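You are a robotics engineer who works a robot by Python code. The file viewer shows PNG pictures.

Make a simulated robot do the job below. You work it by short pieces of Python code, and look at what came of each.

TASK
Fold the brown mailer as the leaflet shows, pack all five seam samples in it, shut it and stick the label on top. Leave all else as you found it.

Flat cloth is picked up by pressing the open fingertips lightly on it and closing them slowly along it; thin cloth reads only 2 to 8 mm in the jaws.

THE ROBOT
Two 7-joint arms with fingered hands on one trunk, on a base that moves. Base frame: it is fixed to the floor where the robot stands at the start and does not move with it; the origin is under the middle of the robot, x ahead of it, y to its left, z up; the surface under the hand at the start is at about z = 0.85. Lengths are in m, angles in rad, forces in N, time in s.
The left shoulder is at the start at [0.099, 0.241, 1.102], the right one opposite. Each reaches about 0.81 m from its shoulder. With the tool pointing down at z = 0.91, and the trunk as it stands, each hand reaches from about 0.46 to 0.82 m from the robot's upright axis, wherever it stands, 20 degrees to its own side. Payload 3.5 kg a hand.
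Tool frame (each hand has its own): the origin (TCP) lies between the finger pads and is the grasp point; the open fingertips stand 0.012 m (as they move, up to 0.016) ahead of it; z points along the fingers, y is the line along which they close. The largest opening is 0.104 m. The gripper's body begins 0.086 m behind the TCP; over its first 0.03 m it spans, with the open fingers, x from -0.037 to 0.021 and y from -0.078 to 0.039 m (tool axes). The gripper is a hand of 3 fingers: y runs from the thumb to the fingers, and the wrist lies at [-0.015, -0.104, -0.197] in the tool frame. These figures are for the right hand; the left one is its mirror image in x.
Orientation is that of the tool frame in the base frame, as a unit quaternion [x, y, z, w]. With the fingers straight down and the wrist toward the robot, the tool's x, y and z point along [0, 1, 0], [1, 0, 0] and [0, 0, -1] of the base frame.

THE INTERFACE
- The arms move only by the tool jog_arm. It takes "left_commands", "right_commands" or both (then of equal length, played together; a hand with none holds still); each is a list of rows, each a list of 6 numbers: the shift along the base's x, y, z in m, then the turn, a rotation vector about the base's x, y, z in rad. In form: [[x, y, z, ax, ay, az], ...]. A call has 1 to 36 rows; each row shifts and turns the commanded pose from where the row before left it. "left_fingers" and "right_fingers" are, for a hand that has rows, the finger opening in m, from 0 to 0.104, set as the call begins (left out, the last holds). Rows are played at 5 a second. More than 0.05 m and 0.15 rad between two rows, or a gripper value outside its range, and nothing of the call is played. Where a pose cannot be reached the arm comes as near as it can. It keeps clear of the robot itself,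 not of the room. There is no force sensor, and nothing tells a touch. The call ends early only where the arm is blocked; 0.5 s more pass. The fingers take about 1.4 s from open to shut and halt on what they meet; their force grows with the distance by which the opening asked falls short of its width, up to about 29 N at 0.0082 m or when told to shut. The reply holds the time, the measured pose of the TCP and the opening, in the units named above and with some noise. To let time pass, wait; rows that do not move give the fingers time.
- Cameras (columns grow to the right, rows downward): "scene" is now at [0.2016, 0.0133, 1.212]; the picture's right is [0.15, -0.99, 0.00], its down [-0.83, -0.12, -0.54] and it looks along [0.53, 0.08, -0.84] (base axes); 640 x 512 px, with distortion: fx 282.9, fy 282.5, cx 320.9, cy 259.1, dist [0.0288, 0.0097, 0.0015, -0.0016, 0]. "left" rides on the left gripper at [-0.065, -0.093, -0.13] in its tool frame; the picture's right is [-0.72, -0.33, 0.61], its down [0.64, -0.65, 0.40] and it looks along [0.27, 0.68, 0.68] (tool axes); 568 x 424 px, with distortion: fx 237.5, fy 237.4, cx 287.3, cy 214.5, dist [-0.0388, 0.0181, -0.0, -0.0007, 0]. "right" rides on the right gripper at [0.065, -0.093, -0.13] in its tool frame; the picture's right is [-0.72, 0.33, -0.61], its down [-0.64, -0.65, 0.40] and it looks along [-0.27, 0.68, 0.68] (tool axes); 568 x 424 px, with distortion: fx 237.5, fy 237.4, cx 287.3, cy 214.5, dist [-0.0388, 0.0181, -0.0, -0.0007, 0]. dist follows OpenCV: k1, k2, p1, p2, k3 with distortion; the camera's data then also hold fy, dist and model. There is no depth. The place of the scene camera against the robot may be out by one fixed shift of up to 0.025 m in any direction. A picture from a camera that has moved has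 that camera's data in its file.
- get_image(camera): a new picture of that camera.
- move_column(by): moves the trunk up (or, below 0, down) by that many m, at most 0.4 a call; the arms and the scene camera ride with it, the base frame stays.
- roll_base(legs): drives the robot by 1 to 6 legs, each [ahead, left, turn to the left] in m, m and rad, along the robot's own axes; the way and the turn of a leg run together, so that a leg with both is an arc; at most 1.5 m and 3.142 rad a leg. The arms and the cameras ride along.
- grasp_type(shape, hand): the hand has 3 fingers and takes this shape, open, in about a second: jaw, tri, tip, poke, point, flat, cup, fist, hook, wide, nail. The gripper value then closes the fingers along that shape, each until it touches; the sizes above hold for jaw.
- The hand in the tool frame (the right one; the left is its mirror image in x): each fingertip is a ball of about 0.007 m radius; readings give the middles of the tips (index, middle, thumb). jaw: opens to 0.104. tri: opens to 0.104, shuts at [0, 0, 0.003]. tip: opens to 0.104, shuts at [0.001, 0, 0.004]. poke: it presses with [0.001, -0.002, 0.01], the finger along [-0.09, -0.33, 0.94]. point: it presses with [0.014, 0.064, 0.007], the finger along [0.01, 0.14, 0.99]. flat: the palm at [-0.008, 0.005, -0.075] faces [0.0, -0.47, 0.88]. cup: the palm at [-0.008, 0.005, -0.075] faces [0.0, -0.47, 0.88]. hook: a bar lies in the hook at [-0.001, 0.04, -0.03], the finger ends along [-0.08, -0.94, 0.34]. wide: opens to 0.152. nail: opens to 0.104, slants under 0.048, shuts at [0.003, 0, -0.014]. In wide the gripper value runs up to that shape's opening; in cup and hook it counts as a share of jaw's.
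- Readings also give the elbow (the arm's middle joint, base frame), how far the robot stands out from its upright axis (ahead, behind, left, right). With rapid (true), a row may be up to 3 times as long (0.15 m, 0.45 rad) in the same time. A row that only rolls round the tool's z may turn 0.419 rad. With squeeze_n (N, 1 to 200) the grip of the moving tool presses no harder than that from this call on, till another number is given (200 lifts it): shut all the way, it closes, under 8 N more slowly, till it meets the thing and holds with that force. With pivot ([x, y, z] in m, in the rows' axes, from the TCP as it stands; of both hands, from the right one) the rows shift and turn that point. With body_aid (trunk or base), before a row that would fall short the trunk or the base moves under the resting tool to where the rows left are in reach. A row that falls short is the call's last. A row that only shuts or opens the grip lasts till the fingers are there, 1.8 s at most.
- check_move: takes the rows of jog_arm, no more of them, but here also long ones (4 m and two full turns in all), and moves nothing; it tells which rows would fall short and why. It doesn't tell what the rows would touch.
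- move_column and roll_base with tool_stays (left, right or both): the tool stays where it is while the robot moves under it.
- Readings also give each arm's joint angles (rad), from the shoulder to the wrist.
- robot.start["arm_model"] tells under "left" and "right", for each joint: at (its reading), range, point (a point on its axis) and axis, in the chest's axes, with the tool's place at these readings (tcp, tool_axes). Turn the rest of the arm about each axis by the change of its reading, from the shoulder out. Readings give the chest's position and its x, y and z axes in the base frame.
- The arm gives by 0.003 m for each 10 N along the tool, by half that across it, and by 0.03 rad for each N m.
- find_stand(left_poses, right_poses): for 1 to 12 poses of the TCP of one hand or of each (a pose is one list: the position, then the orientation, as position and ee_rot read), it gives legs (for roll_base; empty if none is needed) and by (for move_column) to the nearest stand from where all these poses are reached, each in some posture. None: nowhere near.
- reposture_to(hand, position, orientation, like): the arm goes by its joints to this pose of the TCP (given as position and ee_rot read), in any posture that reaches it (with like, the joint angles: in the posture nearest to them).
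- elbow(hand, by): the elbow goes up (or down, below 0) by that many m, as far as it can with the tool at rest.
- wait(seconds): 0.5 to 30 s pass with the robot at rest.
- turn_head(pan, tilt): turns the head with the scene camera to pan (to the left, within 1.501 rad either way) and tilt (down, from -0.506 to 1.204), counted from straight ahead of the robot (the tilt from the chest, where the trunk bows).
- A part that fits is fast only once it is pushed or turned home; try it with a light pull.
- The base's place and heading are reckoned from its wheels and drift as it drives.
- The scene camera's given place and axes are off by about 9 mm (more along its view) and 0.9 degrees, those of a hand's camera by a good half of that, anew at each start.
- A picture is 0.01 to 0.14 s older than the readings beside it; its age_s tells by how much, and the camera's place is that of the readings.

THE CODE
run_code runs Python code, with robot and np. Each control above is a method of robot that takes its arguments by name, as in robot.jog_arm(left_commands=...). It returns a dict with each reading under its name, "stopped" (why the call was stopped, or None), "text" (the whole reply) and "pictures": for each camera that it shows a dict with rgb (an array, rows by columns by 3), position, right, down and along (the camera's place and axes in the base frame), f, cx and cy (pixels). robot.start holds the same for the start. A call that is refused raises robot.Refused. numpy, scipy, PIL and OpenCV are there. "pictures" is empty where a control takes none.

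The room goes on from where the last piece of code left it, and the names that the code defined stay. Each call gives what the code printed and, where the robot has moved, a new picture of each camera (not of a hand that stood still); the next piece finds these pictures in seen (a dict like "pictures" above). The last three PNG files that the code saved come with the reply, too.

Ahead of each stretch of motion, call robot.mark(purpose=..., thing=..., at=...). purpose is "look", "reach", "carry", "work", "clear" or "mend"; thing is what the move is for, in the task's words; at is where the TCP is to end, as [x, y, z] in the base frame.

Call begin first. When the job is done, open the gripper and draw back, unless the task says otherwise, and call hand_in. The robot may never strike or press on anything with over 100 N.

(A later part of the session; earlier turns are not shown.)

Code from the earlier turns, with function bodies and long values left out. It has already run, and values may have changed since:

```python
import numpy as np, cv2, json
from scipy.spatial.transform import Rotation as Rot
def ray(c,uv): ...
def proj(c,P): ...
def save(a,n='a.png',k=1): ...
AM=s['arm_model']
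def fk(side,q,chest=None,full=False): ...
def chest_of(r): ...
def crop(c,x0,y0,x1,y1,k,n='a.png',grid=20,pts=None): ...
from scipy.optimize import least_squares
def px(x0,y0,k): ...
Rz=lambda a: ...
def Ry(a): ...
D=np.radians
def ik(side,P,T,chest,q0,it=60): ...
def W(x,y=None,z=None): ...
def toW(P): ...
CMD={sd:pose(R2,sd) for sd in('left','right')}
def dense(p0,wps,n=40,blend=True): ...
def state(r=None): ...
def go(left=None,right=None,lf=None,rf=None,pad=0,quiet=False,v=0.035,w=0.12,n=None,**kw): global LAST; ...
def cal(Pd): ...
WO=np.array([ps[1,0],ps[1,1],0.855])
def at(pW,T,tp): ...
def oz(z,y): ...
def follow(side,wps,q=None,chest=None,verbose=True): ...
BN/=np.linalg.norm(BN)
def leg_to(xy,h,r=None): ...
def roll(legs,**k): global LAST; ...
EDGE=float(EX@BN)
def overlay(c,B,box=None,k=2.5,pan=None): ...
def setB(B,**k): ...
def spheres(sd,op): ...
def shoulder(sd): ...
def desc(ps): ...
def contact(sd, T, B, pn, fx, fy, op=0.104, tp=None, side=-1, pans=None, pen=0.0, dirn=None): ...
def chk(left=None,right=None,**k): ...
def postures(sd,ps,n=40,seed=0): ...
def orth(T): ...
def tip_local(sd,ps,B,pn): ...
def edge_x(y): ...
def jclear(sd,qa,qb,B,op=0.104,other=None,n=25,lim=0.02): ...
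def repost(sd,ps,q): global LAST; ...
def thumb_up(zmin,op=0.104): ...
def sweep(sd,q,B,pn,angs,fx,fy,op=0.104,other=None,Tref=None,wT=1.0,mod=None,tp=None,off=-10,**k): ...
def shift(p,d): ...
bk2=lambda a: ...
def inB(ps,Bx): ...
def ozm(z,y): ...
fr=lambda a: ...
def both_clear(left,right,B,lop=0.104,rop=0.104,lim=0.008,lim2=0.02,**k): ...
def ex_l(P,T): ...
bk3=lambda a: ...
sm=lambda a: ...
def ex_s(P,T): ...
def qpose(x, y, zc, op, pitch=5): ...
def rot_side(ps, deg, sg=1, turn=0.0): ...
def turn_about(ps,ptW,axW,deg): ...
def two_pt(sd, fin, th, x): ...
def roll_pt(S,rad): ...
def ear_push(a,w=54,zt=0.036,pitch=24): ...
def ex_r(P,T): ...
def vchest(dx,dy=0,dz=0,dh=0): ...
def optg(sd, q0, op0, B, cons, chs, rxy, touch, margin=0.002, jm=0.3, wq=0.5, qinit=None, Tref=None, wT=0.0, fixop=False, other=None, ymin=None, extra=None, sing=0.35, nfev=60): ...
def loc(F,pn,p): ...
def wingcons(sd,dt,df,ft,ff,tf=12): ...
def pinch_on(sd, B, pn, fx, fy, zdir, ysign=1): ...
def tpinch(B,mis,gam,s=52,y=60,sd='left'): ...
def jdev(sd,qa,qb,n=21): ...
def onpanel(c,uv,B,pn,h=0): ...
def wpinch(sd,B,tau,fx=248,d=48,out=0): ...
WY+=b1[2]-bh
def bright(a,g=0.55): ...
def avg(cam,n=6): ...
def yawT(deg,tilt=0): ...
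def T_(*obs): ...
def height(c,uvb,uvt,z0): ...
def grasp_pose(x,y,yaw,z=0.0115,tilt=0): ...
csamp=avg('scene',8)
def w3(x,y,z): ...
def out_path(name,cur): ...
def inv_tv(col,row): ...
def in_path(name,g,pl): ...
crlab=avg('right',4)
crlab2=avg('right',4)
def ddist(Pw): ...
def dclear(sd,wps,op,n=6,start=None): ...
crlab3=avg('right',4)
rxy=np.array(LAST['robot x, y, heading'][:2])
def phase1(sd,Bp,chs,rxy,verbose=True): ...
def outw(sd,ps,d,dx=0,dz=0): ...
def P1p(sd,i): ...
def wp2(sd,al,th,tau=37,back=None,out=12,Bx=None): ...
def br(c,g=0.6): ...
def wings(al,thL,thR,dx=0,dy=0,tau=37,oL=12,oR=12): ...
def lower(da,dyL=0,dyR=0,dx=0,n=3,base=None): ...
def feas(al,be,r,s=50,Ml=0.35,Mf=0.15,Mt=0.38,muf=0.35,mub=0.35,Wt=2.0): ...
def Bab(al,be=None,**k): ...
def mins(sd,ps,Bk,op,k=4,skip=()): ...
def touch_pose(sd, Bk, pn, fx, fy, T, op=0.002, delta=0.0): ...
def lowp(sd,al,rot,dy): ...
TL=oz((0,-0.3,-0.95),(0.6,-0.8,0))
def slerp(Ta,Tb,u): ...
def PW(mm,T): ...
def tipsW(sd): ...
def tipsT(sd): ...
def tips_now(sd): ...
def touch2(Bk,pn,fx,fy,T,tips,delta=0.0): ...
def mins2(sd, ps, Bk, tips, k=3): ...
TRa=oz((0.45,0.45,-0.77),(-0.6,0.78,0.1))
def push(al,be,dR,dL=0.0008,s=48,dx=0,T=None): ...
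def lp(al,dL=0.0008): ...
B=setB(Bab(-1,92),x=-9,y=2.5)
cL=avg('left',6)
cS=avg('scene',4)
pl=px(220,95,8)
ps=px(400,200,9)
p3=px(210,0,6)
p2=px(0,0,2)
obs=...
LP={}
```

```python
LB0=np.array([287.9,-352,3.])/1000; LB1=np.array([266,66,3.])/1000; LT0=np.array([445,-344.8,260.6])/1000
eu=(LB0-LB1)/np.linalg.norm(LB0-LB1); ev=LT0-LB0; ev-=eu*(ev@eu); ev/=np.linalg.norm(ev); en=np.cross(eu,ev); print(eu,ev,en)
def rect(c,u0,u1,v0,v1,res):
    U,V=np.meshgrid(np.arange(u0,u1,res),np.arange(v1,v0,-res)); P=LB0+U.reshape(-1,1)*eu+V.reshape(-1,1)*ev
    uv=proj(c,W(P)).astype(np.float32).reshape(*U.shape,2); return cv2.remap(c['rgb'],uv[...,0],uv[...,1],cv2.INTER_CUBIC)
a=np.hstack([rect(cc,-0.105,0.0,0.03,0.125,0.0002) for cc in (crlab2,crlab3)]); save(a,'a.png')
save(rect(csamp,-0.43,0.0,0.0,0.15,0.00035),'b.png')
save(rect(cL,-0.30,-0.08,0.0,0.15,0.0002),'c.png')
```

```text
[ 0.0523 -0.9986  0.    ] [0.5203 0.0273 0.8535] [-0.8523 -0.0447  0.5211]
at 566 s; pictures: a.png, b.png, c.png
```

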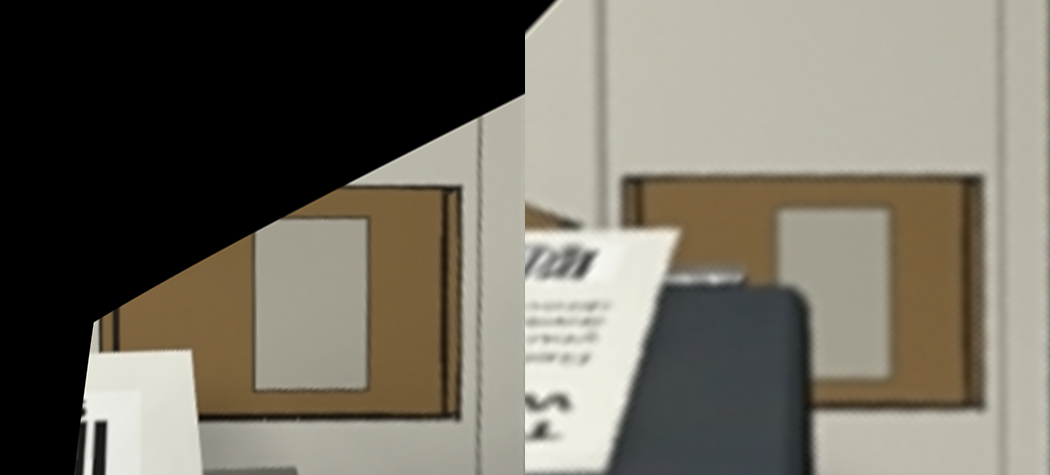

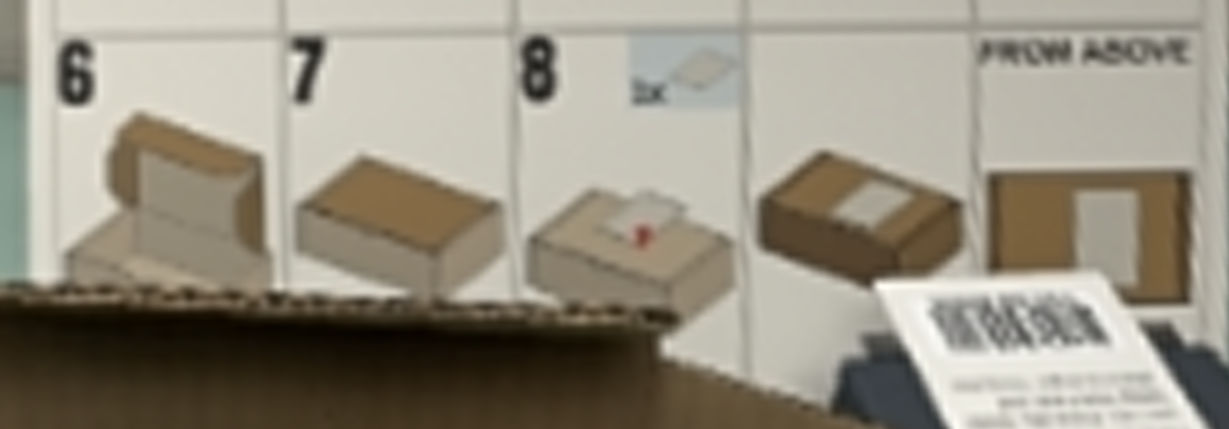

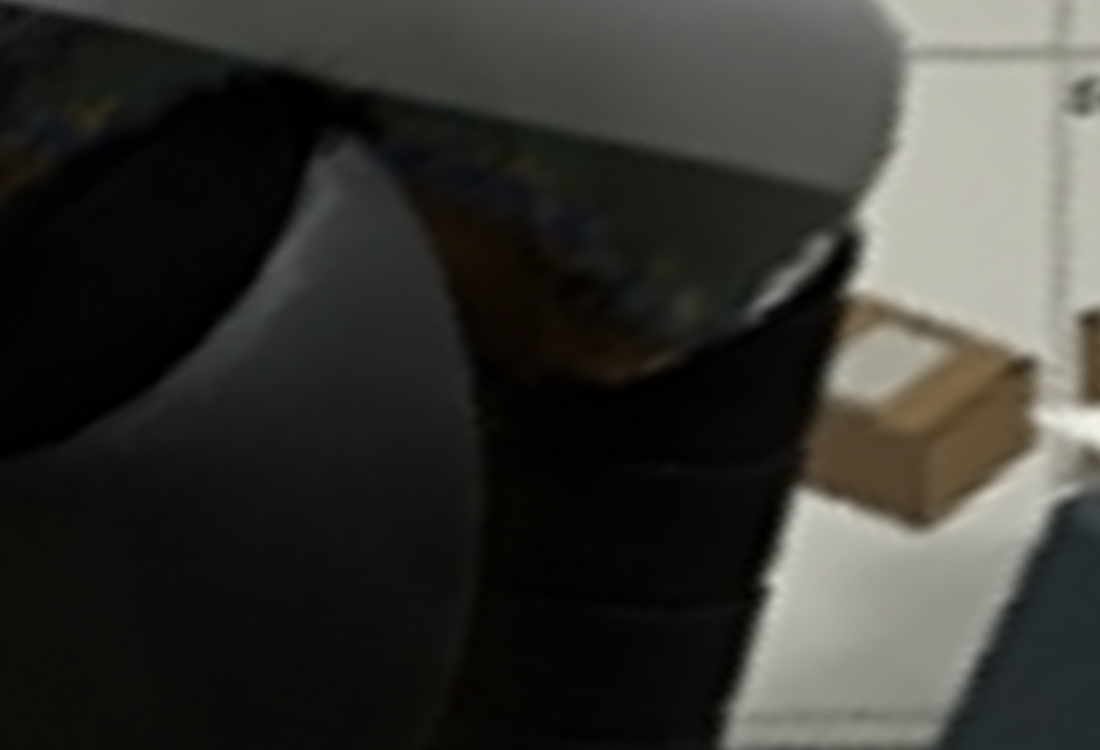

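```python
robot.mark(purpose='work',thing='brown mailer lid: hold it shut',at=CMD['right'][0].tolist())
LAST=robot.wait(seconds=8); state()
print({k:v for k,v in LAST.items() if k not in('text','pictures') and not k.startswith(('left_','right_'))})
```

```text
left wide w 0.0 TCP [35.5  4.1 97.2] err [-0.8 -2.2 -0.1] rot [-0.1  0.1 -0. ] q [ 0.77  0.43 -0.91  1.74  1.02 -0.95 -0.02]
   tipsW [[28.6, 3.9, 96.1], [44.7, 9.1, 92.0], [42.3, -0.7, 101.7]] tool [[-5.4, -4.3, 1.1], [11.1, 0.7, 3.4], [1.6, 8.9, -2.8]]
right jaw w 0.0 TCP [-34.6 -11.7  90.7] err [-1.3 -1.8 -0.2] rot [-0.  -0.3  0.3] q [ 0.74  0.72 -1.06  2.    1.43 -0.81 -1.48]
   tipsW [[-35.9, -15.7, 85.3], [-28.2, -0.9, 95.9], [-34.4, -8.8, 92.0]] tool [[5.9, -2.9, 1.8], [-12.1, 5.1, 3.8], [-2.2, 2.3, 0.4]]
{'stopped': None, 'clock': 573.7, 'trunk travel left (down, up)': [-0.359, 0.395], 'robot x, y, heading': [-0.0084, -0.0425, -0.429], 'stands out': [0.508, 0.24, 0.417, 0.493], 'chest position': [0.0202, -0.0545, 1.2651], 'chest axes': [[0.9075, -0.4115, -0.0846], [0.413, 0.9107, 0.0], [0.077, -0.0349, 0.9964]], 'head pan, tilt': [0.0, 0.848]}
at 574 s; pictures: scene
```

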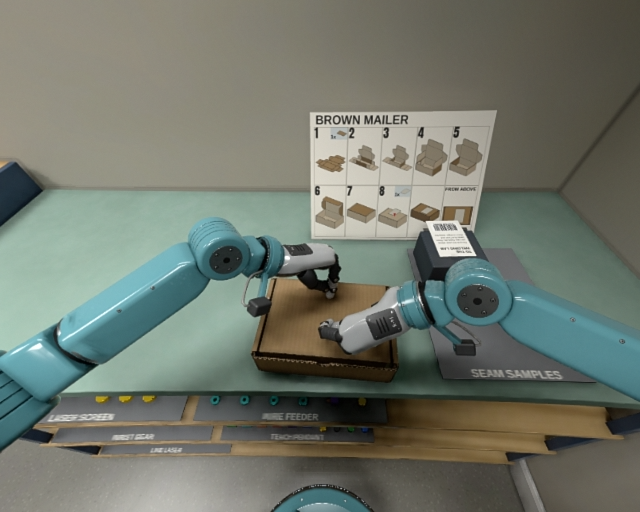

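```python
print({k:v for k,v in robot.start.items() if k not in('text','pictures','arm_model') and not k.startswith(('left_','right_'))})
print(robot.start['text'][:1800])
print(WO,WY,BN,EDGE, (np.r_[rxy,0]@BN-EDGE))
LY=D(6.4); LU=np.array([np.cos(LY),np.sin(LY),0]); LV=np.array([-np.sin(LY),np.cos(LY),0]); LC=np.mean([LP[k] for k in('nearR','nearL','farR','farL')],0)/1000; LC[2]=0.082; L0=LC-LU*0.057; print(LC,L0)
def labP(u,v,h=0): return L0+LU*u/1000+LV*v/1000+[0,0,h/1000]
TpL=oz(-LV,[0,0,-1]); pickL=at(labP(108.5,24),TpL,[0,0,0.003])
TpR=oz(LV,[0,0,-1]); pickR=at(labP(108.5,-24),TpR,[0,0,0.003])
def P7(p): return p[0].tolist()+Rot.from_matrix(p[1]).as_quat().tolist()
for sd,p in (('left',pickL),('right',pickR)):
    r=robot.find_stand(**{sd+'_poses':[P7(p)]}); print(sd,desc(p),r['text'][:400])
```

```text
{'stopped': None, 'clock': 0.0, 'trunk travel left (down, up)': [-0.2, 0.554], 'robot x, y, heading': [-0.0007, 0.0015, 0.0], 'stands out': [0.636, 0.24, 0.587, 0.425], 'chest position': [0.0798, -0.0004, 1.1051], 'chest axes': [[0.9752, 0.0, -0.2213], [0.0, 1.0, 0.0], [0.2213, 0.0, 0.9752]], 'head pan, tilt': [0.148, 1.002]}
clock: 0.0
left_position: [0.3963, 0.3136, 1.0242]
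left_ee_rot: [0.707, 0.707, 0.0, 0.0]
left_width: 0.1033
left_shape: jaw
left_fingertips: [[-0.0066, 0.0582, 0.003], [0.0108, 0.0592, 0.0039], [-0.0005, -0.059, 0.0023]]
left_joint angles: [0.983, 1.11, -0.007, 2.478, 1.365, -1.998, 0.892]
left_elbow: [0.2117, 0.512, 1.0251]
right_position: [0.5609, -0.1463, 1.0324]
right_ee_rot: [0.707, 0.707, 0.0, 0.0]
right_width: 0.104
right_shape: jaw
right_fingertips: [[0.0063, 0.058, 0.0034], [-0.0114, 0.0599, 0.0048], [0.0006, -0.0596, 0.002]]
right_joint angles: [1.508, 0.443, -0.74, 1.89, 0.812, -2.011, 0.906]
right_elbow: [0.3741, -0.3521, 1.0428]
trunk travel left (down, up): [-0.2, 0.554]
robot x, y, heading: [-0.0007, 0.0015, 0.0]
stands out: [0.636, 0.24, 0.587, 0.425]
chest position: [0.0798, -0.0004, 1.1051]
chest axes: [[0.9752, 0.0, -0.2213], [0.0, 1.0, 0.0], [0.2213, 0.0, 0.9752]]
head pan, tilt: [0.148, 1.002]
[ 0.3754 -0.2341  0.851 ] -0.5040379100517627 [ 0.9093 -0.4161  0.    ] 0.32853052255811843 -0.31848279118290057
[ 0.2135 -0.255   0.082 ] [ 0.1568 -0.2614  0.082 ]
left ('P', [262.0, -222.0, 82.0], 'z', [0.11, -0.99, 0.0], 'y', [0.0, 0.0, -1.0]) legs: [[0.075, -0.075, 0.0], [0.0, 0.0, -0.262]]
by: -0.2
right ('P', [268.0, -276.0, 82.0], 'z', [-0.11, 0.99, 0.0], 'y', [0.0, 0.0, -1.0]) legs: [[0.075, -0.075, 0.0], [0.0, 0.0, 0.524]]
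by: -0.2
at 574 s; pictures: scene
```

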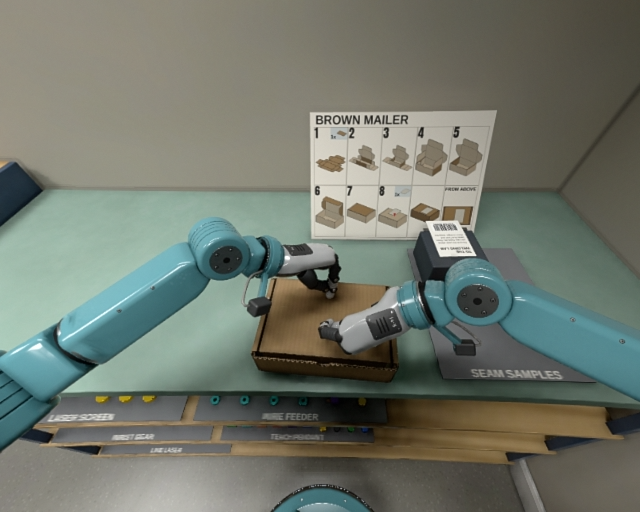

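```python
st=cal(robot.start['pictures']); c0=st['scene']
th=np.linspace(0,6.283,60)
a=crop(br(c0,0.8),0,200,640,512,2,'a.png',0,pts=np.r_[np.c_[0.24*np.cos(th),0.24*np.sin(th),0*th+0.25],np.c_[0.24*np.cos(th),0.24*np.sin(th),0*th+0.0]])
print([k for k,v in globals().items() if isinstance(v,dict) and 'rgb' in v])
```

```text
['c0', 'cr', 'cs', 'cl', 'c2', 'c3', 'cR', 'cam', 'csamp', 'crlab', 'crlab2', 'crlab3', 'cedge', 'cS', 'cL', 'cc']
at 574 s; pictures: a.png
```

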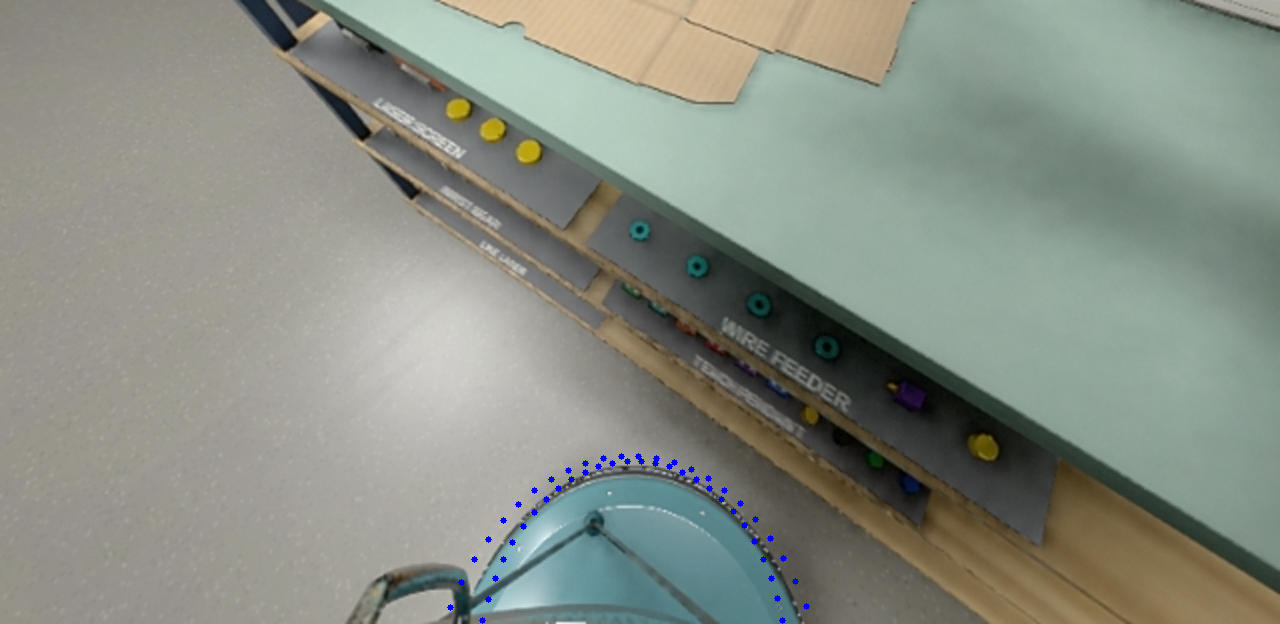

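```python
chs=chest_of(LAST); b0=np.array(LAST['robot x, y, heading']); BT=np.array([BN[1],-BN[0],0])  # along the bench, to the right
def stand(right,turn,fwd=0):
    xy=b0[:2]+BT[:2]*right+BN[:2]*fwd; R=Rz(D(turn)); return xy,(R@(chs[0]-np.r_[b0[:2],0])+np.r_[xy,0],R@chs[1])
def lab_in_hand(p,u,v): return (labP(u,v)@Rz(WY).T+W(np.zeros(3))-p[0])@p[1]
LABT={k:lab_in_hand(pickL,*uv) for k,uv in dict(nR=(0,-37.5),nL=(0,37.5),fR=(114,-37.5),fL=(114,37.5),c=(57,0)).items()}; print({k:(v*1000).round() for k,v in LABT.items()})
def placeL(th,h=0.0,x=-0.009,y=-0.0175):
    T=oz([0,-np.cos(D(th)),-np.sin(D(th))],[0,np.sin(D(th)),-np.cos(D(th))]); return at([x+0.057,y-0.0375,0.081+h],T,LABT['fR'])
for th in (20,24,28): print(th,desc(placeL(th)),mins('left',placeL(th),B,0.002,2),mins('left',placeL(th),B,0.012,2))
qL0=np.array(LAST['left_joint angles']); qR0=np.array(LAST['right_joint angles'])
hL=shift(CMD['left'],[0,0,0.03]); hR=shift(CMD['right'],[0,0,0.03])
for right,turn,fwd in [(0.1,-40,0),(0.15,-35,0.01),(0.05,-45,0.01),(0.12,-45,0.0)]:
    qL,qR=qL0,qR0
    for u in np.linspace(0.1,1,10):
        xy,ch=stand(right*u,turn*u,fwd*u); qL,e1=ik('left',*hL,ch,qL,40); qR,e2=ik('right',*hR,ch,qR,40)
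    print('stand',right,turn,fwd,qL.round(2),round(e1,4),qR.round(2),round(e2,4))
    q=follow('left',[shift(pickL,[-0.06,0.10,0.05]),shift(pickL,[-0.004,0.04,0]),pickL,shift(pickL,[0,0,0.04]),placeL(24,0.03),placeL(24)],qL,ch)
```

```text
{'nR': array([108.,   0.,  65.]), 'nL': array([108.,   0., -10.]), 'fR': array([-5.,  0., 65.]), 'fL': array([ -5.,   0., -11.]), 'c': array([52.,  0., 27.])}
20 ('P', [43.0, 6.0, 103.0], 'z', [0.0, -0.94, -0.34], 'y', [0.0, 0.34, -0.94]) [(-7.9, 'lid', 'mid2'), (11.1, 'back', 'idx2')] [(-9.5, 'lid', 'mid2'), (9.9, 'back', 'idx2')]
24 ('P', [42.0, 4.0, 107.0], 'z', [-0.0, -0.91, -0.41], 'y', [0.0, 0.41, -0.91]) [(-0.8, 'lid', 'mid2'), (14.7, 'back', 'idx2')] [(-3.9, 'lid', 'mid2'), (12.5, 'back', 'idx2')]
28 ('P', [43.0, 2.0, 111.0], 'z', [-0.0, -0.88, -0.47], 'y', [0.0, 0.47, -0.88]) [(6.3, 'lid', 'mid2'), (19.5, 'back', 'idx2')] [(3.4, 'lid', 'mid2'), (16.9, 'back', 'idx2')]
stand 0.1 -40 0 [ 1.03  1.99 -1.69  2.36  0.05 -0.01  1.41] 0.0 [ 0.99 -0.38 -1.32  1.15  1.55 -1.06 -1.82] 0.0
[-1.01  2.57 -0.28  1.89  1.85  0.92  3.  ] 0.06 elbow [0.05 0.05 0.5 ] wrist [0.1  0.06 0.23]
[-1.15  2.09  0.4   1.55  1.54  0.2   3.  ] 0.2195 elbow [0.04 0.16 0.44] wrist [0.18 0.04 0.24]
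[-1.15  2.48  0.14  1.54  1.91  0.5   3.  ] 0.235 elbow [0.06 0.06 0.46] wrist [ 0.17 -0.03  0.22]
[-1.15  2.32  0.38  1.65  1.79  0.26  3.  ] 0.1109 elbow [0.06 0.1  0.46] wrist [ 0.15 -0.05  0.24]
[ 0.13  2.1  -0.91  2.26  2.54 -0.27  1.69] 0.0333 elbow [-0.07  0.26  0.54] wrist [0.03 0.14 0.31]
[ 0.02  2.01 -0.88  2.22  2.49 -0.21  1.69] 0.0001 elbow [-0.06  0.26  0.52] wrist [0.03 0.14 0.28]
stand 0.15 -35 0.01 [ 0.61  2.01 -1.39  2.3   0.94  0.2   0.53] 0.0 [ 0.96 -0.39 -1.35  1.21  1.44 -0.98 -1.67] 0.0
[-1.02  2.57 -0.29  1.88  1.76  0.94  3.  ] 0.0623 elbow [0.05 0.04 0.5 ] wrist [0.1  0.06 0.22]
[-0.76  2.21 -0.12  1.59  1.65  0.41  3.  ] 0.2496 elbow [0.01 0.15 0.51] wrist [0.18 0.09 0.29]
[-0.89  2.22  0.07  1.56  1.67  0.31  3.  ] 0.2622 elbow [0.03 0.14 0.49] wrist [0.19 0.06 0.28]
[-1.02  1.96  0.55  1.6   1.42 -0.05  3.  ] 0.2593 elbow [0.01 0.19 0.45] wrist [0.19 0.04 0.3 ]
[-0.64  2.57 -0.79  2.24  1.31  0.7   3.  ] 0.1988 elbow [0.   0.08 0.58] wrist [0.01 0.14 0.31]
[-0.79  2.57 -0.72  2.17  1.35  0.74  3.  ] 0.0106 elbow [0.02 0.07 0.55] wrist [0.03 0.14 0.28]
stand 0.05 -45 0.01 [ 0.82  1.98 -1.58  2.46 -0.64 -0.23  2.15] 0.0001 [ 1.   -0.34 -1.31  1.18  1.62 -1.13 -1.9 ] 0.0
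[-0.68  2.14 -0.2   1.83  1.68  0.43  3.  ] 0.1147 elbow [0.05 0.19 0.51] wrist [0.15 0.09 0.27]
[-1.09  1.89  0.5   1.56  1.45  0.04  3.  ] 0.1731 elbow [0.05 0.23 0.43] wrist [0.21 0.08 0.26]
[-1.15  2.17  0.49  1.58  1.64  0.12  3.  ] 0.1748 elbow [0.07 0.15 0.45] wrist [ 0.19 -0.02  0.26]
[-1.15  2.29  0.4   1.64  1.82  0.23  3.  ] 0.1044 elbow [0.08 0.12 0.46] wrist [ 0.16 -0.04  0.24]
[ 0.03  2.14 -0.88  2.37  2.59 -0.1   1.73] 0.0395 elbow [-0.03  0.27  0.56] wrist [0.03 0.14 0.31]
[-0.09  2.06 -0.83  2.32  2.56 -0.04  1.72] 0.0001 elbow [-0.01  0.27  0.53] wrist [0.03 0.14 0.28]
stand 0.12 -45 0.0 [ 1.14  2.18 -1.88  2.34  0.13  0.12  1.26] 0.0 [ 1.08 -0.4  -1.51  1.12  1.67 -0.9  -1.74] 0.0544
[-1.03  2.57 -0.5   1.93  1.84  1.14  3.  ] 0.0603 elbow [ 0.07 -0.    0.5 ] wrist [0.1  0.06 0.23]
[-0.83  2.32 -0.3   1.56  1.81  0.68  3.  ] 0.2079 elbow [0.06 0.07 0.51] wrist [0.21 0.05 0.28]
[-0.81  2.26 -0.21  1.56  1.82  0.53  3.  ] 0.2257 elbow [0.05 0.09 0.51] wrist [0.21 0.04 0.28]
[-0.66  2.21 -0.23  1.63  1.8   0.43  3.  ] 0.231 elbow [0.04 0.11 0.52] wrist [0.2  0.04 0.31]
[-0.69  2.57 -0.98  2.26  1.36  0.87  2.99] 0.1694 elbow [0.03 0.04 0.57] wrist [0.03 0.14 0.31]
[-0.75  2.47 -0.89  2.22  1.42  0.81  2.92] 0.0 elbow [0.04 0.05 0.55] wrist [0.03 0.14 0.28]
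at 574 s; pictures: none, as the robot has not moved
```

```python
print(np.array(AM['left']['range']).round(2).tolist())
def best(sd,ps,ch,q0,n=14):
    lo,hi=np.array(AM[sd]['range']).T
    def f(q):
        P,T=fk(sd,q,ch); return np.r_[(P-ps[0])*1000,Rot.from_matrix(T@ps[1].T).as_rotvec()*300,0.5*(q-q0),np.clip(0.35-np.minimum(q-lo,hi-q),0,None)*10]
    so=least_squares(f,np.clip(q0,lo+.01,hi-.01),bounds=(lo,hi)); P,T,pts,_=fk(sd,so.x,ch,True); return so.x,round(float(np.linalg.norm(P-ps[0])*1000),1),toW(pts[3]).round(2)
def stand2(right,turn,fwd=0,col=0):
    u=col/-0.16; P0=np.array([0.0798,0,1.1051]); P1=np.array([0.031,0,1.2651]); bow=np.arcsin(0.0846)+u*(np.arcsin(0.2213)-np.arcsin(0.0846))
    xy=b0[:2]+BT[:2]*right+BN[:2]*fwd; R=Rz(b0[2]+D(turn)); return xy,(R@(P1+u*(P0-P1))+np.r_[xy,0],R@Ry(bow))
for a in [(0.1,-40,0,0),(0.2,-30,0,0),(0.15,-20,0,-0.1),(0.2,-10,0,-0.1),(0.2,0,0,-0.16),(0.1,-20,0,-0.16)]:
    xy,ch=stand2(*a); print(a)
    for nm,p in (('pick',pickL),('place',placeL(27))):
        q,e,el=best('left',p,ch,np.array([0.8,0.7,-0.8,1.3,1.0,-0.6,-0.3])); print('   L',nm,q.round(2),e,el)
    q,e,el=best('right',PW([10,-50,100],oz((0.6,0.4,-0.7),(-0.4,0.9,0.2))),ch,qR0); print('   R pin',q.round(2),e,el)
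def placeR(th,h=0.0,x=-0.009,y=-0.0175):
    T=oz([0,np.cos(D(th)),-np.sin(D(th))],[0,-np.sin(D(th)),-np.cos(D(th))]); return at([x+0.057,y+0.0375,0.081+h],T,LABT['fR']*[-1,1,1])
for a in [(0.1,35,0,0),(0.2,30,0,0),(0.2,20,0,-0.1),(0.1,20,0,-0.16)]:
    xy,ch=stand2(*a); print(a)
    for nm,p in (('pick',pickR),('place',placeR(27))):
        q,e,el=best('right',p,ch,np.array([0.8,0.7,-0.8,1.3,1.0,-0.6,-0.3])); print('   R',nm,q.round(2),e,el)
    q,e,el=best('left',PW([10,10,100],oz((0.6,-0.4,-0.7),(-0.4,-0.9,0.2))),ch,qL0); print('   L pin',q.round(2),e,el)
```

```text
[[-1.15, 2.97], [-0.4, 2.57], [-2.57, 2.57], [0.03, 2.51], [-2.86, 2.86], [-2.01, 2.01], [-3.0, 3.0]]
(0.1, -40, 0, 0)
   L pick [ 0.68  0.78 -0.6   1.12  1.76 -0.87  2.  ] 0.0 [-0.    0.13  0.24]
   L place [-0.46  0.67  0.68  2.25  1.28 -1.66  2.28] 0.0 [-0.2   0.27  0.21]
   R pin [ 1.09 -0.24 -1.54  1.19  1.81 -0.62 -1.82] 0.1 [-0.27 -0.4   0.26]
(0.2, -30, 0, 0)
   L pick [ 0.76  0.7  -0.58  0.99  1.77 -1.06  1.82] 0.0 [-0.03  0.07  0.24]
   L place [-0.42  0.81  0.65  2.05  1.39 -1.66  2.06] 0.0 [-0.23  0.22  0.23]
   R pin [ 1.05 -0.3  -1.56  1.2   1.43 -0.49 -1.41] 0.1 [-0.21 -0.45  0.25]
(0.15, -20, 0, -0.1)
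   L pick [ 1.06  0.49 -0.63  1.15  1.53 -1.18  2.16] 0.0 [-0.02  0.1   0.16]
   L place [ 0.11  1.29  0.17  2.2   1.69 -1.47  2.44] 0.0 [-0.17  0.32  0.23]
   R pin [ 0.99 -0.04 -1.13  1.78  0.96 -0.96 -1.02] 0.0 [-0.18 -0.45  0.11]
(0.2, -10, 0, -0.1)
   L pick [ 1.18  0.28 -0.63  0.88  1.5  -1.28  1.98] 0.0 [-0.04  0.05  0.17]
   L place [ 0.99  1.33 -0.78  2.03  1.79 -1.39  2.28] 0.0 [-0.2   0.29  0.26]
   R pin [ 0.91 -0.03 -1.06  1.85  0.75 -1.03 -0.88] 0.0 [-0.14 -0.45  0.1 ]
(0.2, 0, 0, -0.16)
   L pick [ 1.4   0.02 -0.62  0.71  1.43 -1.37  1.99] 0.0 [-0.04  0.04  0.16]
   L place [ 1.37  1.02 -0.88  1.94  1.8  -1.62  2.39] 0.0 [-0.18  0.29  0.19]
   R pin [ 1.01  0.08 -0.94  2.13  0.68 -1.26 -0.64] 0.0 [-0.07 -0.43  0.05]
(0.1, -20, 0, -0.16)
   L pick [ 1.18  0.41 -0.6   1.26  1.41 -1.25  2.38] 0.0 [0.   0.12 0.11]
   L place [ 1.14  1.45 -0.71  2.28  1.86 -1.37  2.66] 0.1 [-0.13  0.36  0.23]
   R pin [ 1.16  0.07 -1.04  1.97  1.07 -1.07 -0.89] 0.0 [-0.15 -0.44  0.08]
(0.1, 35, 0, 0)
   R pick [ 0.76  0.97 -0.2   0.23  1.76 -1.66  1.08] 3.6 [ 0.03 -0.38  0.29]
   R place [ 0.1   0.57  0.    2.25  0.9  -1.73  2.75] 0.1 [-0.1  -0.38  0.16]
   L pin [ 0.88 -0.05 -0.93  1.15  1.61 -1.24 -2.12] 0.0 [-0.33  0.21  0.21]
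(0.2, 30, 0, 0)
   R pick [ 0.71  0.87 -0.41  0.69  1.9  -1.41  1.42] 0.0 [ 0.01 -0.49  0.26]
   R place [ 0.44  0.26 -0.32  1.99  0.64 -1.8   2.76] 0.1 [-0.09 -0.37  0.15]
   L pin [ 0.85  0.14 -0.69  1.17  1.62 -1.43 -2.21] 0.0 [-0.33  0.16  0.21]
(0.2, 20, 0, -0.1)
   R pick [ 1.    0.89 -0.61  1.02  1.93 -1.43  1.73] 0.0 [ 0.   -0.54  0.19]
   R place [ 0.86  0.18 -0.52  2.02  0.84 -1.99  2.99] 0.2 [-0.03 -0.35  0.09]
   L pin [ 0.86  0.45 -0.56  1.75  1.69 -1.39 -1.76] 0.0 [-0.31  0.22  0.11]
(0.1, 20, 0, -0.16)
   R pick [ 1.09  1.09 -0.56  0.97  2.04 -1.63  1.66] 0.0 [-0.   -0.48  0.17]
   R place [ 0.89  0.52 -0.3   2.25  1.26 -2.01  3.  ] 20.2 [-0.   -0.35  0.06]
   L pin [ 1.07  0.33 -0.75  1.94  1.56 -1.24 -1.38] 0.0 [-0.25  0.31  0.07]
at 574 s; pictures: none, as the robot has not moved
```

```python
TPIN=oz((0.68,0.38,-0.62),(-0.15,0.88,0.42))
hL=PW([120,-105,140],slerp(TL,TpL,0.8)); wl=[shift(CMD['left'],[0.003,0,0.022]),PW([70,-40,140],slerp(TL,TpL,0.35)),hL]
hR=PW([-75,-95,135],TPIN); wr=[shift(CMD['right'],[-0.002,-0.003,0.022]),PW([-55,-55,130],slerp(TRa,TPIN,0.5)),hR]
qL1=follow('left',wl); qR1=follow('right',wr)
for a in [(0.12,-38,0.005),(0.16,-35,0.005)]:
    qL,qR=qL1,qR1
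    for u in np.linspace(0.05,1,20):
        xy,ch=stand(a[0]*u,a[1]*u,a[2]*u); qL,e1=ik('left',*hL,ch,qL,40); qR,e2=ik('right',*hR,ch,qR,40)
    print('stand',a,qL.round(2),round(e1,4),qR.round(2),round(e2,4))
    q=follow('left',[shift(pickL,[-0.02,0.07,0.02]),shift(pickL,[-0.004,0.035,0]),pickL,shift(pickL,[0,0,0.04]),placeL(27,0.03),placeL(27)],qL,ch)
    q=follow('right',[PW([5,-48,120],TPIN),PW([5,-48,97],TPIN),PW([35,-20,95],TPIN),PW([-55,-20,95],TPIN)],qR,ch)
```

```text
[ 0.81  0.43 -0.89  1.77  1.03 -1.    0.01] 0.0 elbow [-0.2   0.35  0.21] wrist [-0.01  0.15  0.28]
[ 0.88  0.19 -0.77  1.45  1.05 -1.21  0.74] 0.0 elbow [-0.17  0.28  0.22] wrist [0.05 0.12 0.29]
[ 0.93 -0.09 -0.6   0.99  1.08 -1.26  1.6 ] 0.0 elbow [-0.15  0.2   0.23] wrist [0.1  0.08 0.26]
[ 0.77  0.74 -1.04  2.05  1.43 -0.84 -1.41] 0.0 elbow [-0.18 -0.42  0.24] wrist [-0.05 -0.18  0.26]
[ 0.5   0.97 -0.91  2.29  1.19 -0.52 -1.14] 0.0 elbow [-0.25 -0.48  0.25] wrist [-0.12 -0.23  0.25]
[-0.05  1.02 -0.56  2.43  0.74 -0.28 -0.8 ] 0.0 elbow [-0.34 -0.5   0.24] wrist [-0.19 -0.27  0.23]
stand (0.12, -38, 0.005) [-0.13  0.75  0.34  1.95  1.42 -1.26  1.77] 0.0 [ 0.61  0.12 -1.27  1.91  0.94 -0.63 -1.12] 0.0
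[ 0.37  0.64  0.06  1.35  1.42 -1.26  2.01] 0.0 elbow [-0.06  0.14  0.19] wrist [0.2  0.04 0.21]
[ 0.49  0.57 -0.02  1.19  1.36 -1.22  1.95] 0.0001 elbow [-0.04  0.1   0.19] wrist [0.22 0.01 0.19]
[ 0.57  0.51 -0.07  1.14  1.31 -1.19  1.98] 0.0 elbow [-0.03  0.08  0.19] wrist [ 0.22 -0.03  0.19]
[ 0.58  0.55 -0.07  1.26  1.31 -1.24  2.1 ] 0.0 elbow [-0.03  0.09  0.2 ] wrist [ 0.22 -0.03  0.23]
[-0.55  0.81  0.75  2.28  1.42 -1.6   2.34] 0.0 elbow [-0.19  0.28  0.24] wrist [0.03 0.13 0.32]
[-0.56  0.77  0.68  2.23  1.35 -1.54  2.28] 0.0 elbow [-0.2   0.28  0.24] wrist [0.03 0.13 0.29]
[ 0.74 -0.14 -1.31  1.46  1.16 -0.51 -1.33] 0.0 elbow [-0.31 -0.41  0.18] wrist [-0.11 -0.22  0.21]
[ 0.72 -0.14 -1.33  1.4   1.25 -0.47 -1.44] 0.0001 elbow [-0.31 -0.41  0.18] wrist [-0.11 -0.22  0.19]
[ 0.75 -0.29 -1.32  1.17  1.39 -0.45 -1.61] 0.0002 elbow [-0.29 -0.37  0.2 ] wrist [-0.08 -0.19  0.19]
[ 0.56 -0.1  -1.36  1.61  0.87 -0.52 -1.19] 0.0 elbow [-0.36 -0.39  0.15] wrist [-0.17 -0.19  0.19]
stand (0.16, -35, 0.005) [-0.12  0.76  0.36  1.9   1.49 -1.31  1.68] 0.0 [ 0.52  0.04 -1.25  1.9   0.76 -0.68 -1.05] 0.0
[ 0.39  0.66  0.05  1.3   1.46 -1.3   1.95] 0.0 elbow [-0.07  0.12  0.2 ] wrist [0.2  0.04 0.21]
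[ 0.51  0.59 -0.03  1.15  1.41 -1.26  1.89] 0.0001 elbow [-0.05  0.08  0.2 ] wrist [0.22 0.01 0.19]
[ 0.57  0.53 -0.08  1.12  1.36 -1.23  1.92] 0.0 elbow [-0.04  0.06  0.2 ] wrist [ 0.22 -0.03  0.19]
[ 0.58  0.57 -0.07  1.24  1.35 -1.28  2.04] 0.0 elbow [-0.04  0.07  0.2 ] wrist [ 0.22 -0.03  0.23]
[-0.57  0.82  0.79  2.21  1.46 -1.62  2.23] 0.0 elbow [-0.21  0.26  0.25] wrist [0.03 0.13 0.32]
[-0.57  0.79  0.71  2.17  1.4  -1.56  2.17] 0.0 elbow [-0.22  0.25  0.24] wrist [0.03 0.13 0.29]
[ 0.67 -0.2  -1.29  1.44  0.98 -0.52 -1.22] 0.0002 elbow [-0.3  -0.42  0.18] wrist [-0.11 -0.22  0.21]
[ 0.67 -0.2  -1.33  1.38  1.05 -0.45 -1.3 ] 0.0001 elbow [-0.3  -0.42  0.17] wrist [-0.11 -0.22  0.19]
[ 0.73 -0.34 -1.35  1.14  1.25 -0.39 -1.48] 0.0002 elbow [-0.28 -0.39  0.2 ] wrist [-0.08 -0.19  0.19]
[ 0.47 -0.17 -1.34  1.57  0.71 -0.53 -1.13] 0.0 elbow [-0.35 -0.4   0.14] wrist [-0.17 -0.19  0.19]
at 574 s; pictures: none, as the robot has not moved
```

```python
cL0=avg('left',3)
robot.mark(purpose='clear',thing='brown mailer lid',at=hR[0].tolist())
go(right=wr,v=0.02,w=0.1,pad=1)
cS=avg('scene',3); cL=avg('left',3); cR=avg('right',3)
save(overlay(br(cS),B,(210,220,430,420),5),'s.png'); save(np.hstack([crop(br(cL0),230,100,568,424,2,None),crop(br(cL),230,100,568,424,2,None)]),'l.png'); save(overlay(br(cR),B,(0,60,438,424),2.6),'r.png')
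```

```text
left wide w 0.0 TCP [35.6  4.3 97.1] err [-0.7 -2.1 -0.2] rot [-0.1  0.2 -0. ] q [ 0.77  0.43 -0.91  1.74  1.02 -0.95 -0.02]
   tipsW [[28.7, 4.0, 96.1], [44.7, 9.3, 91.9], [42.3, -0.6, 101.6]] tool [[-5.4, -4.3, 1.1], [11.1, 0.7, 3.4], [1.6, 8.9, -2.8]]
right jaw w 0.0 TCP [-74.3 -95.4 135.5] err [ 0.7 -0.4  0.5] rot [-0.  -0.5  0.3] q [-0.04  1.04 -0.57  2.43  0.74 -0.26 -0.81]
   tipsW [[-76.9, -96.2, 129.2], [-63.8, -91.7, 143.4], [-72.8, -93.6, 137.7]] tool [[5.9, -2.9, 1.8], [-12.1, 5.1, 3.8], [-2.2, 2.3, 0.4]]
at 576 s; pictures: scene, right, s.png, l.png, r.png
```

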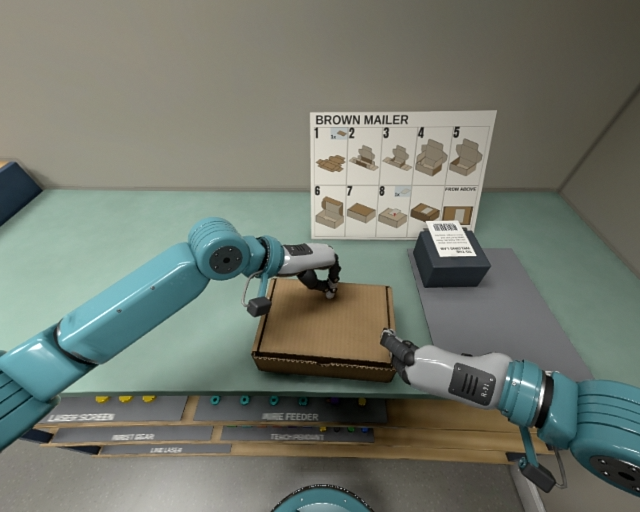

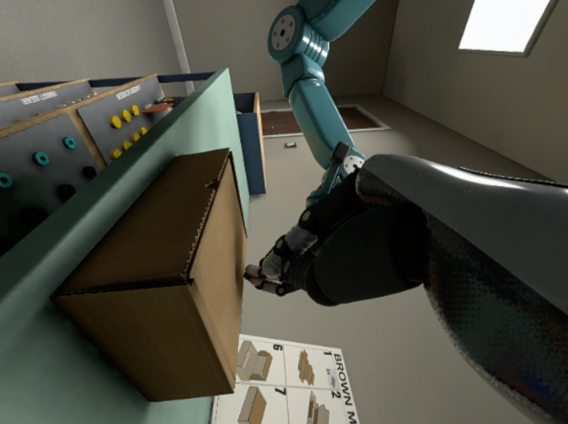

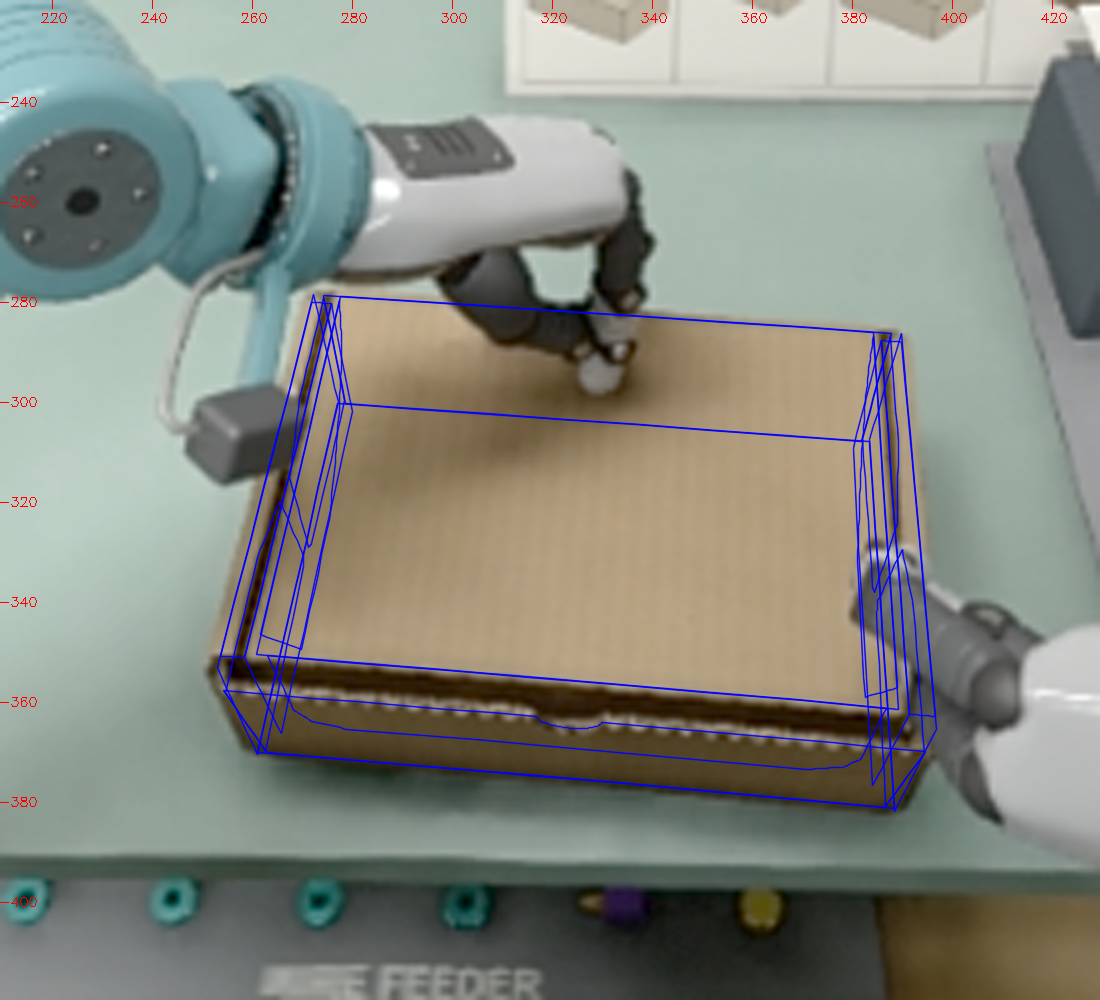

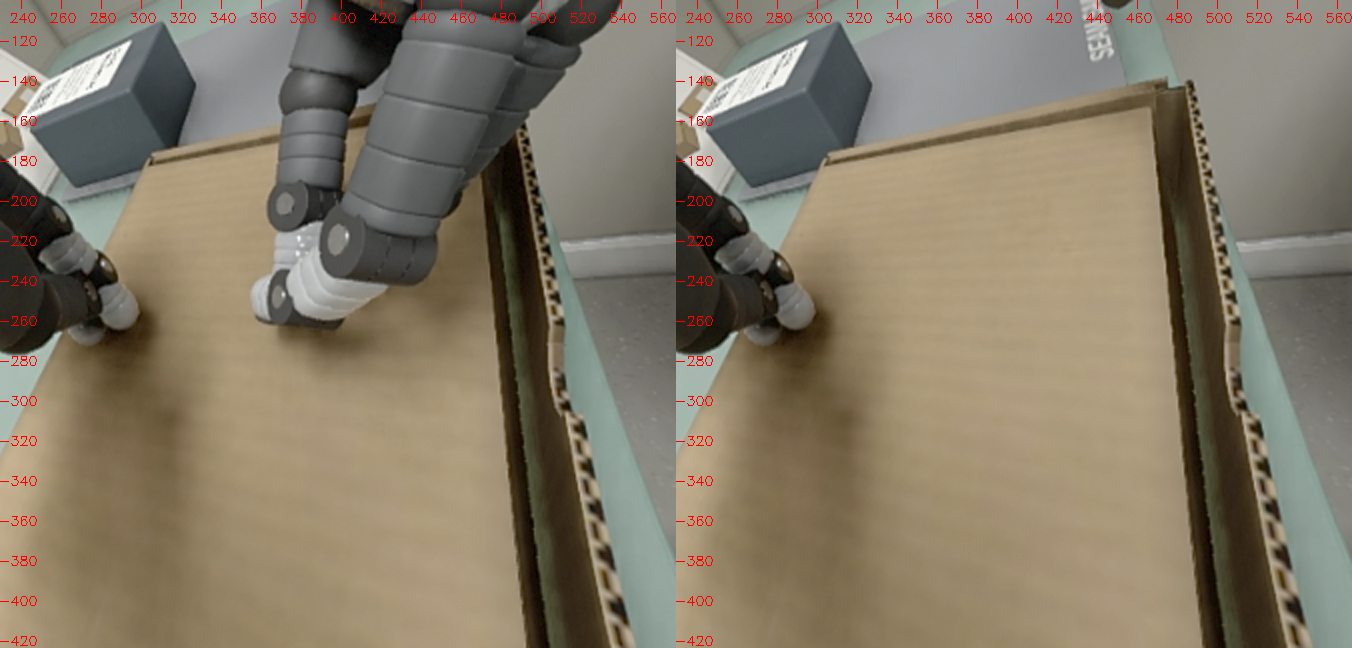

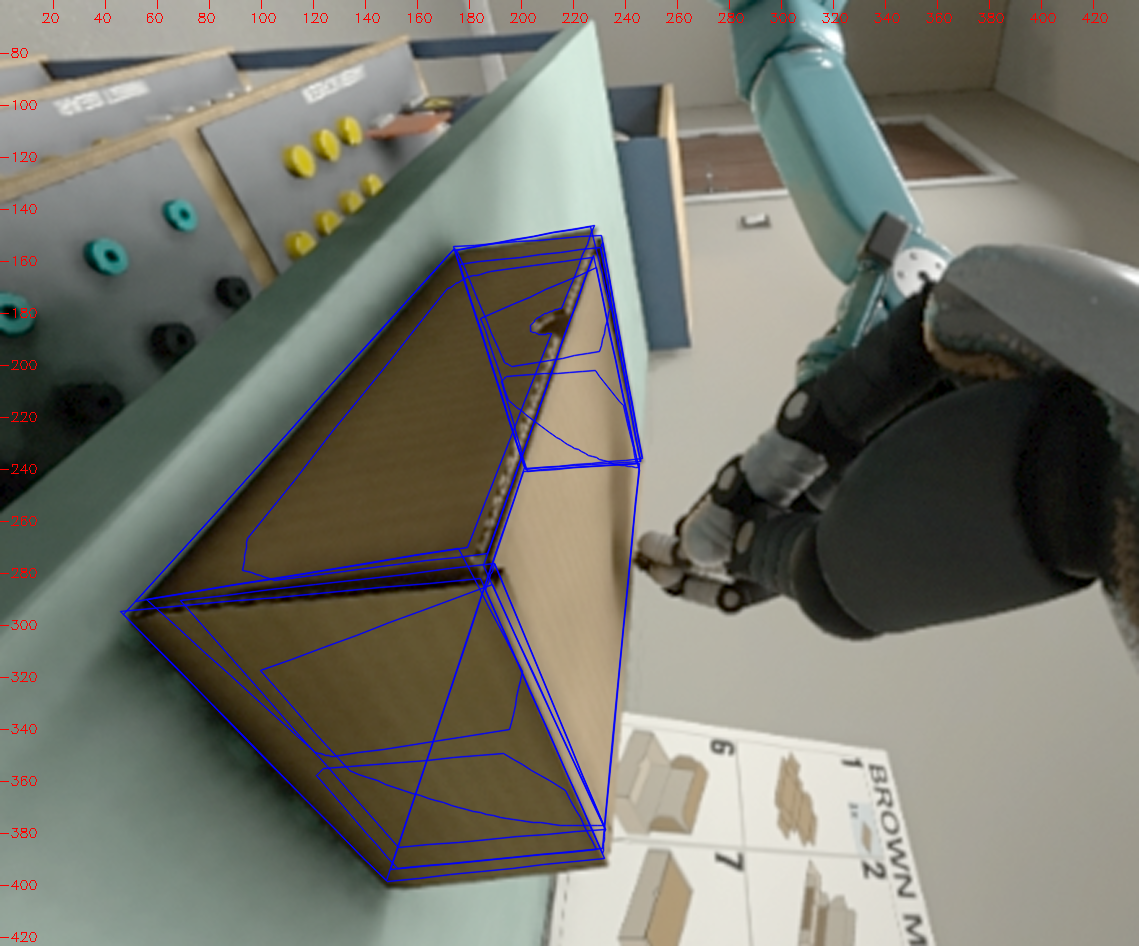

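```python
cSref=cS; cRref=cR; cLref=cL
Ps,Rs=dense(CMD['left'],wl,3)
print([mins('left',(P,T),B,0.026,1)[0] for P,T in zip(Ps,Rs.as_matrix())])
chk(left=wl)
robot.mark(purpose='reach',thing='label on its dispenser',at=pickL[0].tolist())
go(left=wl[:1],v=0.02,quiet=True)
go(left=wl[1:],lf=0.026,v=0.03,w=0.12)
cLa=avg('left',4); cSa=avg('scene',4)
xy,ch=stand(0.12,-38,0.005); leg=leg_to(xy,b0[2]+D(-38)); print(leg)
r=roll([leg],tool_stays='both'); print(r['text'][:300]); state()
LAST=robot.turn_head(pan=0.55,tilt=0.85)
cLb=avg('left',4); cSb=avg('scene',4); cRb=avg('right',4)
save(np.hstack([br(cLa,0.8)['rgb'],br(cLb,0.8)['rgb']]),'l.png',1); save(overlay(br(cSb,0.8),B,(120,100,560,460),2.5),'s.png')
```

```text
[(2.0, 'lid', 'thT'), (9.4, 'lid', 'thT'), (16.7, 'lid', 'thT'), (24.0, 'lid', 'thT'), (32.8, 'lid', 'midT'), (36.4, 'lid', 'midT'), (41.1, 'lid', 'midT'), (42.5, 'lid', 'midT'), (46.8, 'back', 'midT'), (52.7, 'back', 'mid1')]
every row is in reach
left wide w 0.024 TCP [ 119.2 -105.7  139.9] err [-0.8 -0.7 -0.1] rot [-0.1  0.2  0.2] q [ 0.98 -0.03 -0.75  0.99  1.22 -1.18  1.64]
   tipsW [[132.8, -109.8, 123.7], [116.4, -105.4, 116.6], [110.1, -109.7, 158.6]] tool [[-6.8, 20.1, 3.9], [11.6, 20.1, 3.5], [0.0, -21.0, 2.8]]
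right jaw w 0.0 TCP [-74.4 -95.5 135.1] err [ 0.6 -0.5  0.1] rot [-0.1 -0.5  0.2] q [-0.04  1.04 -0.57  2.43  0.74 -0.26 -0.81]
   tipsW [[-77.0, -96.2, 128.8], [-63.9, -91.7, 143.0], [-72.9, -93.7, 137.3]] tool [[5.9, -2.9, 1.8], [-12.1, 5.1, 3.8], [-2.2, 2.3, 0.4]]
[0.0445867799557189, -0.11391932158079587, -0.6632251157578453]
stopped in leg 1: the robot was blocked (the scanner: something stands in the base's way); the commanded pose is now the measured one [-0.0173, -0.0972, -0.722]
clock: 586.6
left_position: [0.4289, -0.3859, 0.989]
left_ee_rot: [-0.392, -0.646, 0.649, 0.09]
left_width: 0.024
left_shape: wide
left_fingertips: [[-0.0068, 0.0201, 0.0039], [0.0116, 0.0201, 0.0035], [0.0, -0.021, 0.0028]]
left_joint angles: [0.651, 0.515, -0.538, 1.618, 1.262, -1.196, 1.873]
left
left wide w 0.024 TCP [ 120.2 -107.1  138. ] err [ 0.2 -2.1 -2. ] rot [-0.1 -0.  -0.1] q [ 0.65  0.52 -0.54  1.62  1.26 -1.2   1.87]
   tipsW [[133.9, -111.2, 121.8], [117.5, -106.8, 114.7], [111.0, -111.0, 156.7]] tool [[-6.8, 20.1, 3.9], [11.6, 20.1, 3.5], [0.0, -21.0, 2.8]]
right jaw w 0.0 TCP [-74.2 -95.7 135.3] err [ 0.8 -0.7  0.3] rot [-0.3 -0.4 -0. ] q [ 0.39  0.6  -0.97  2.26  0.82 -0.56 -0.97]
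   tipsW [[-76.8, -96.5, 129.0], [-63.6, -92.0, 143.1], [-72.4, -93.9, 138.9]] tool [[5.9, -2.9, 1.8], [-12.1, 5.1, 3.8], [-3.4, 2.8, -0.3]]
at 588 s; pictures: scene, left, l.png, s.png
```

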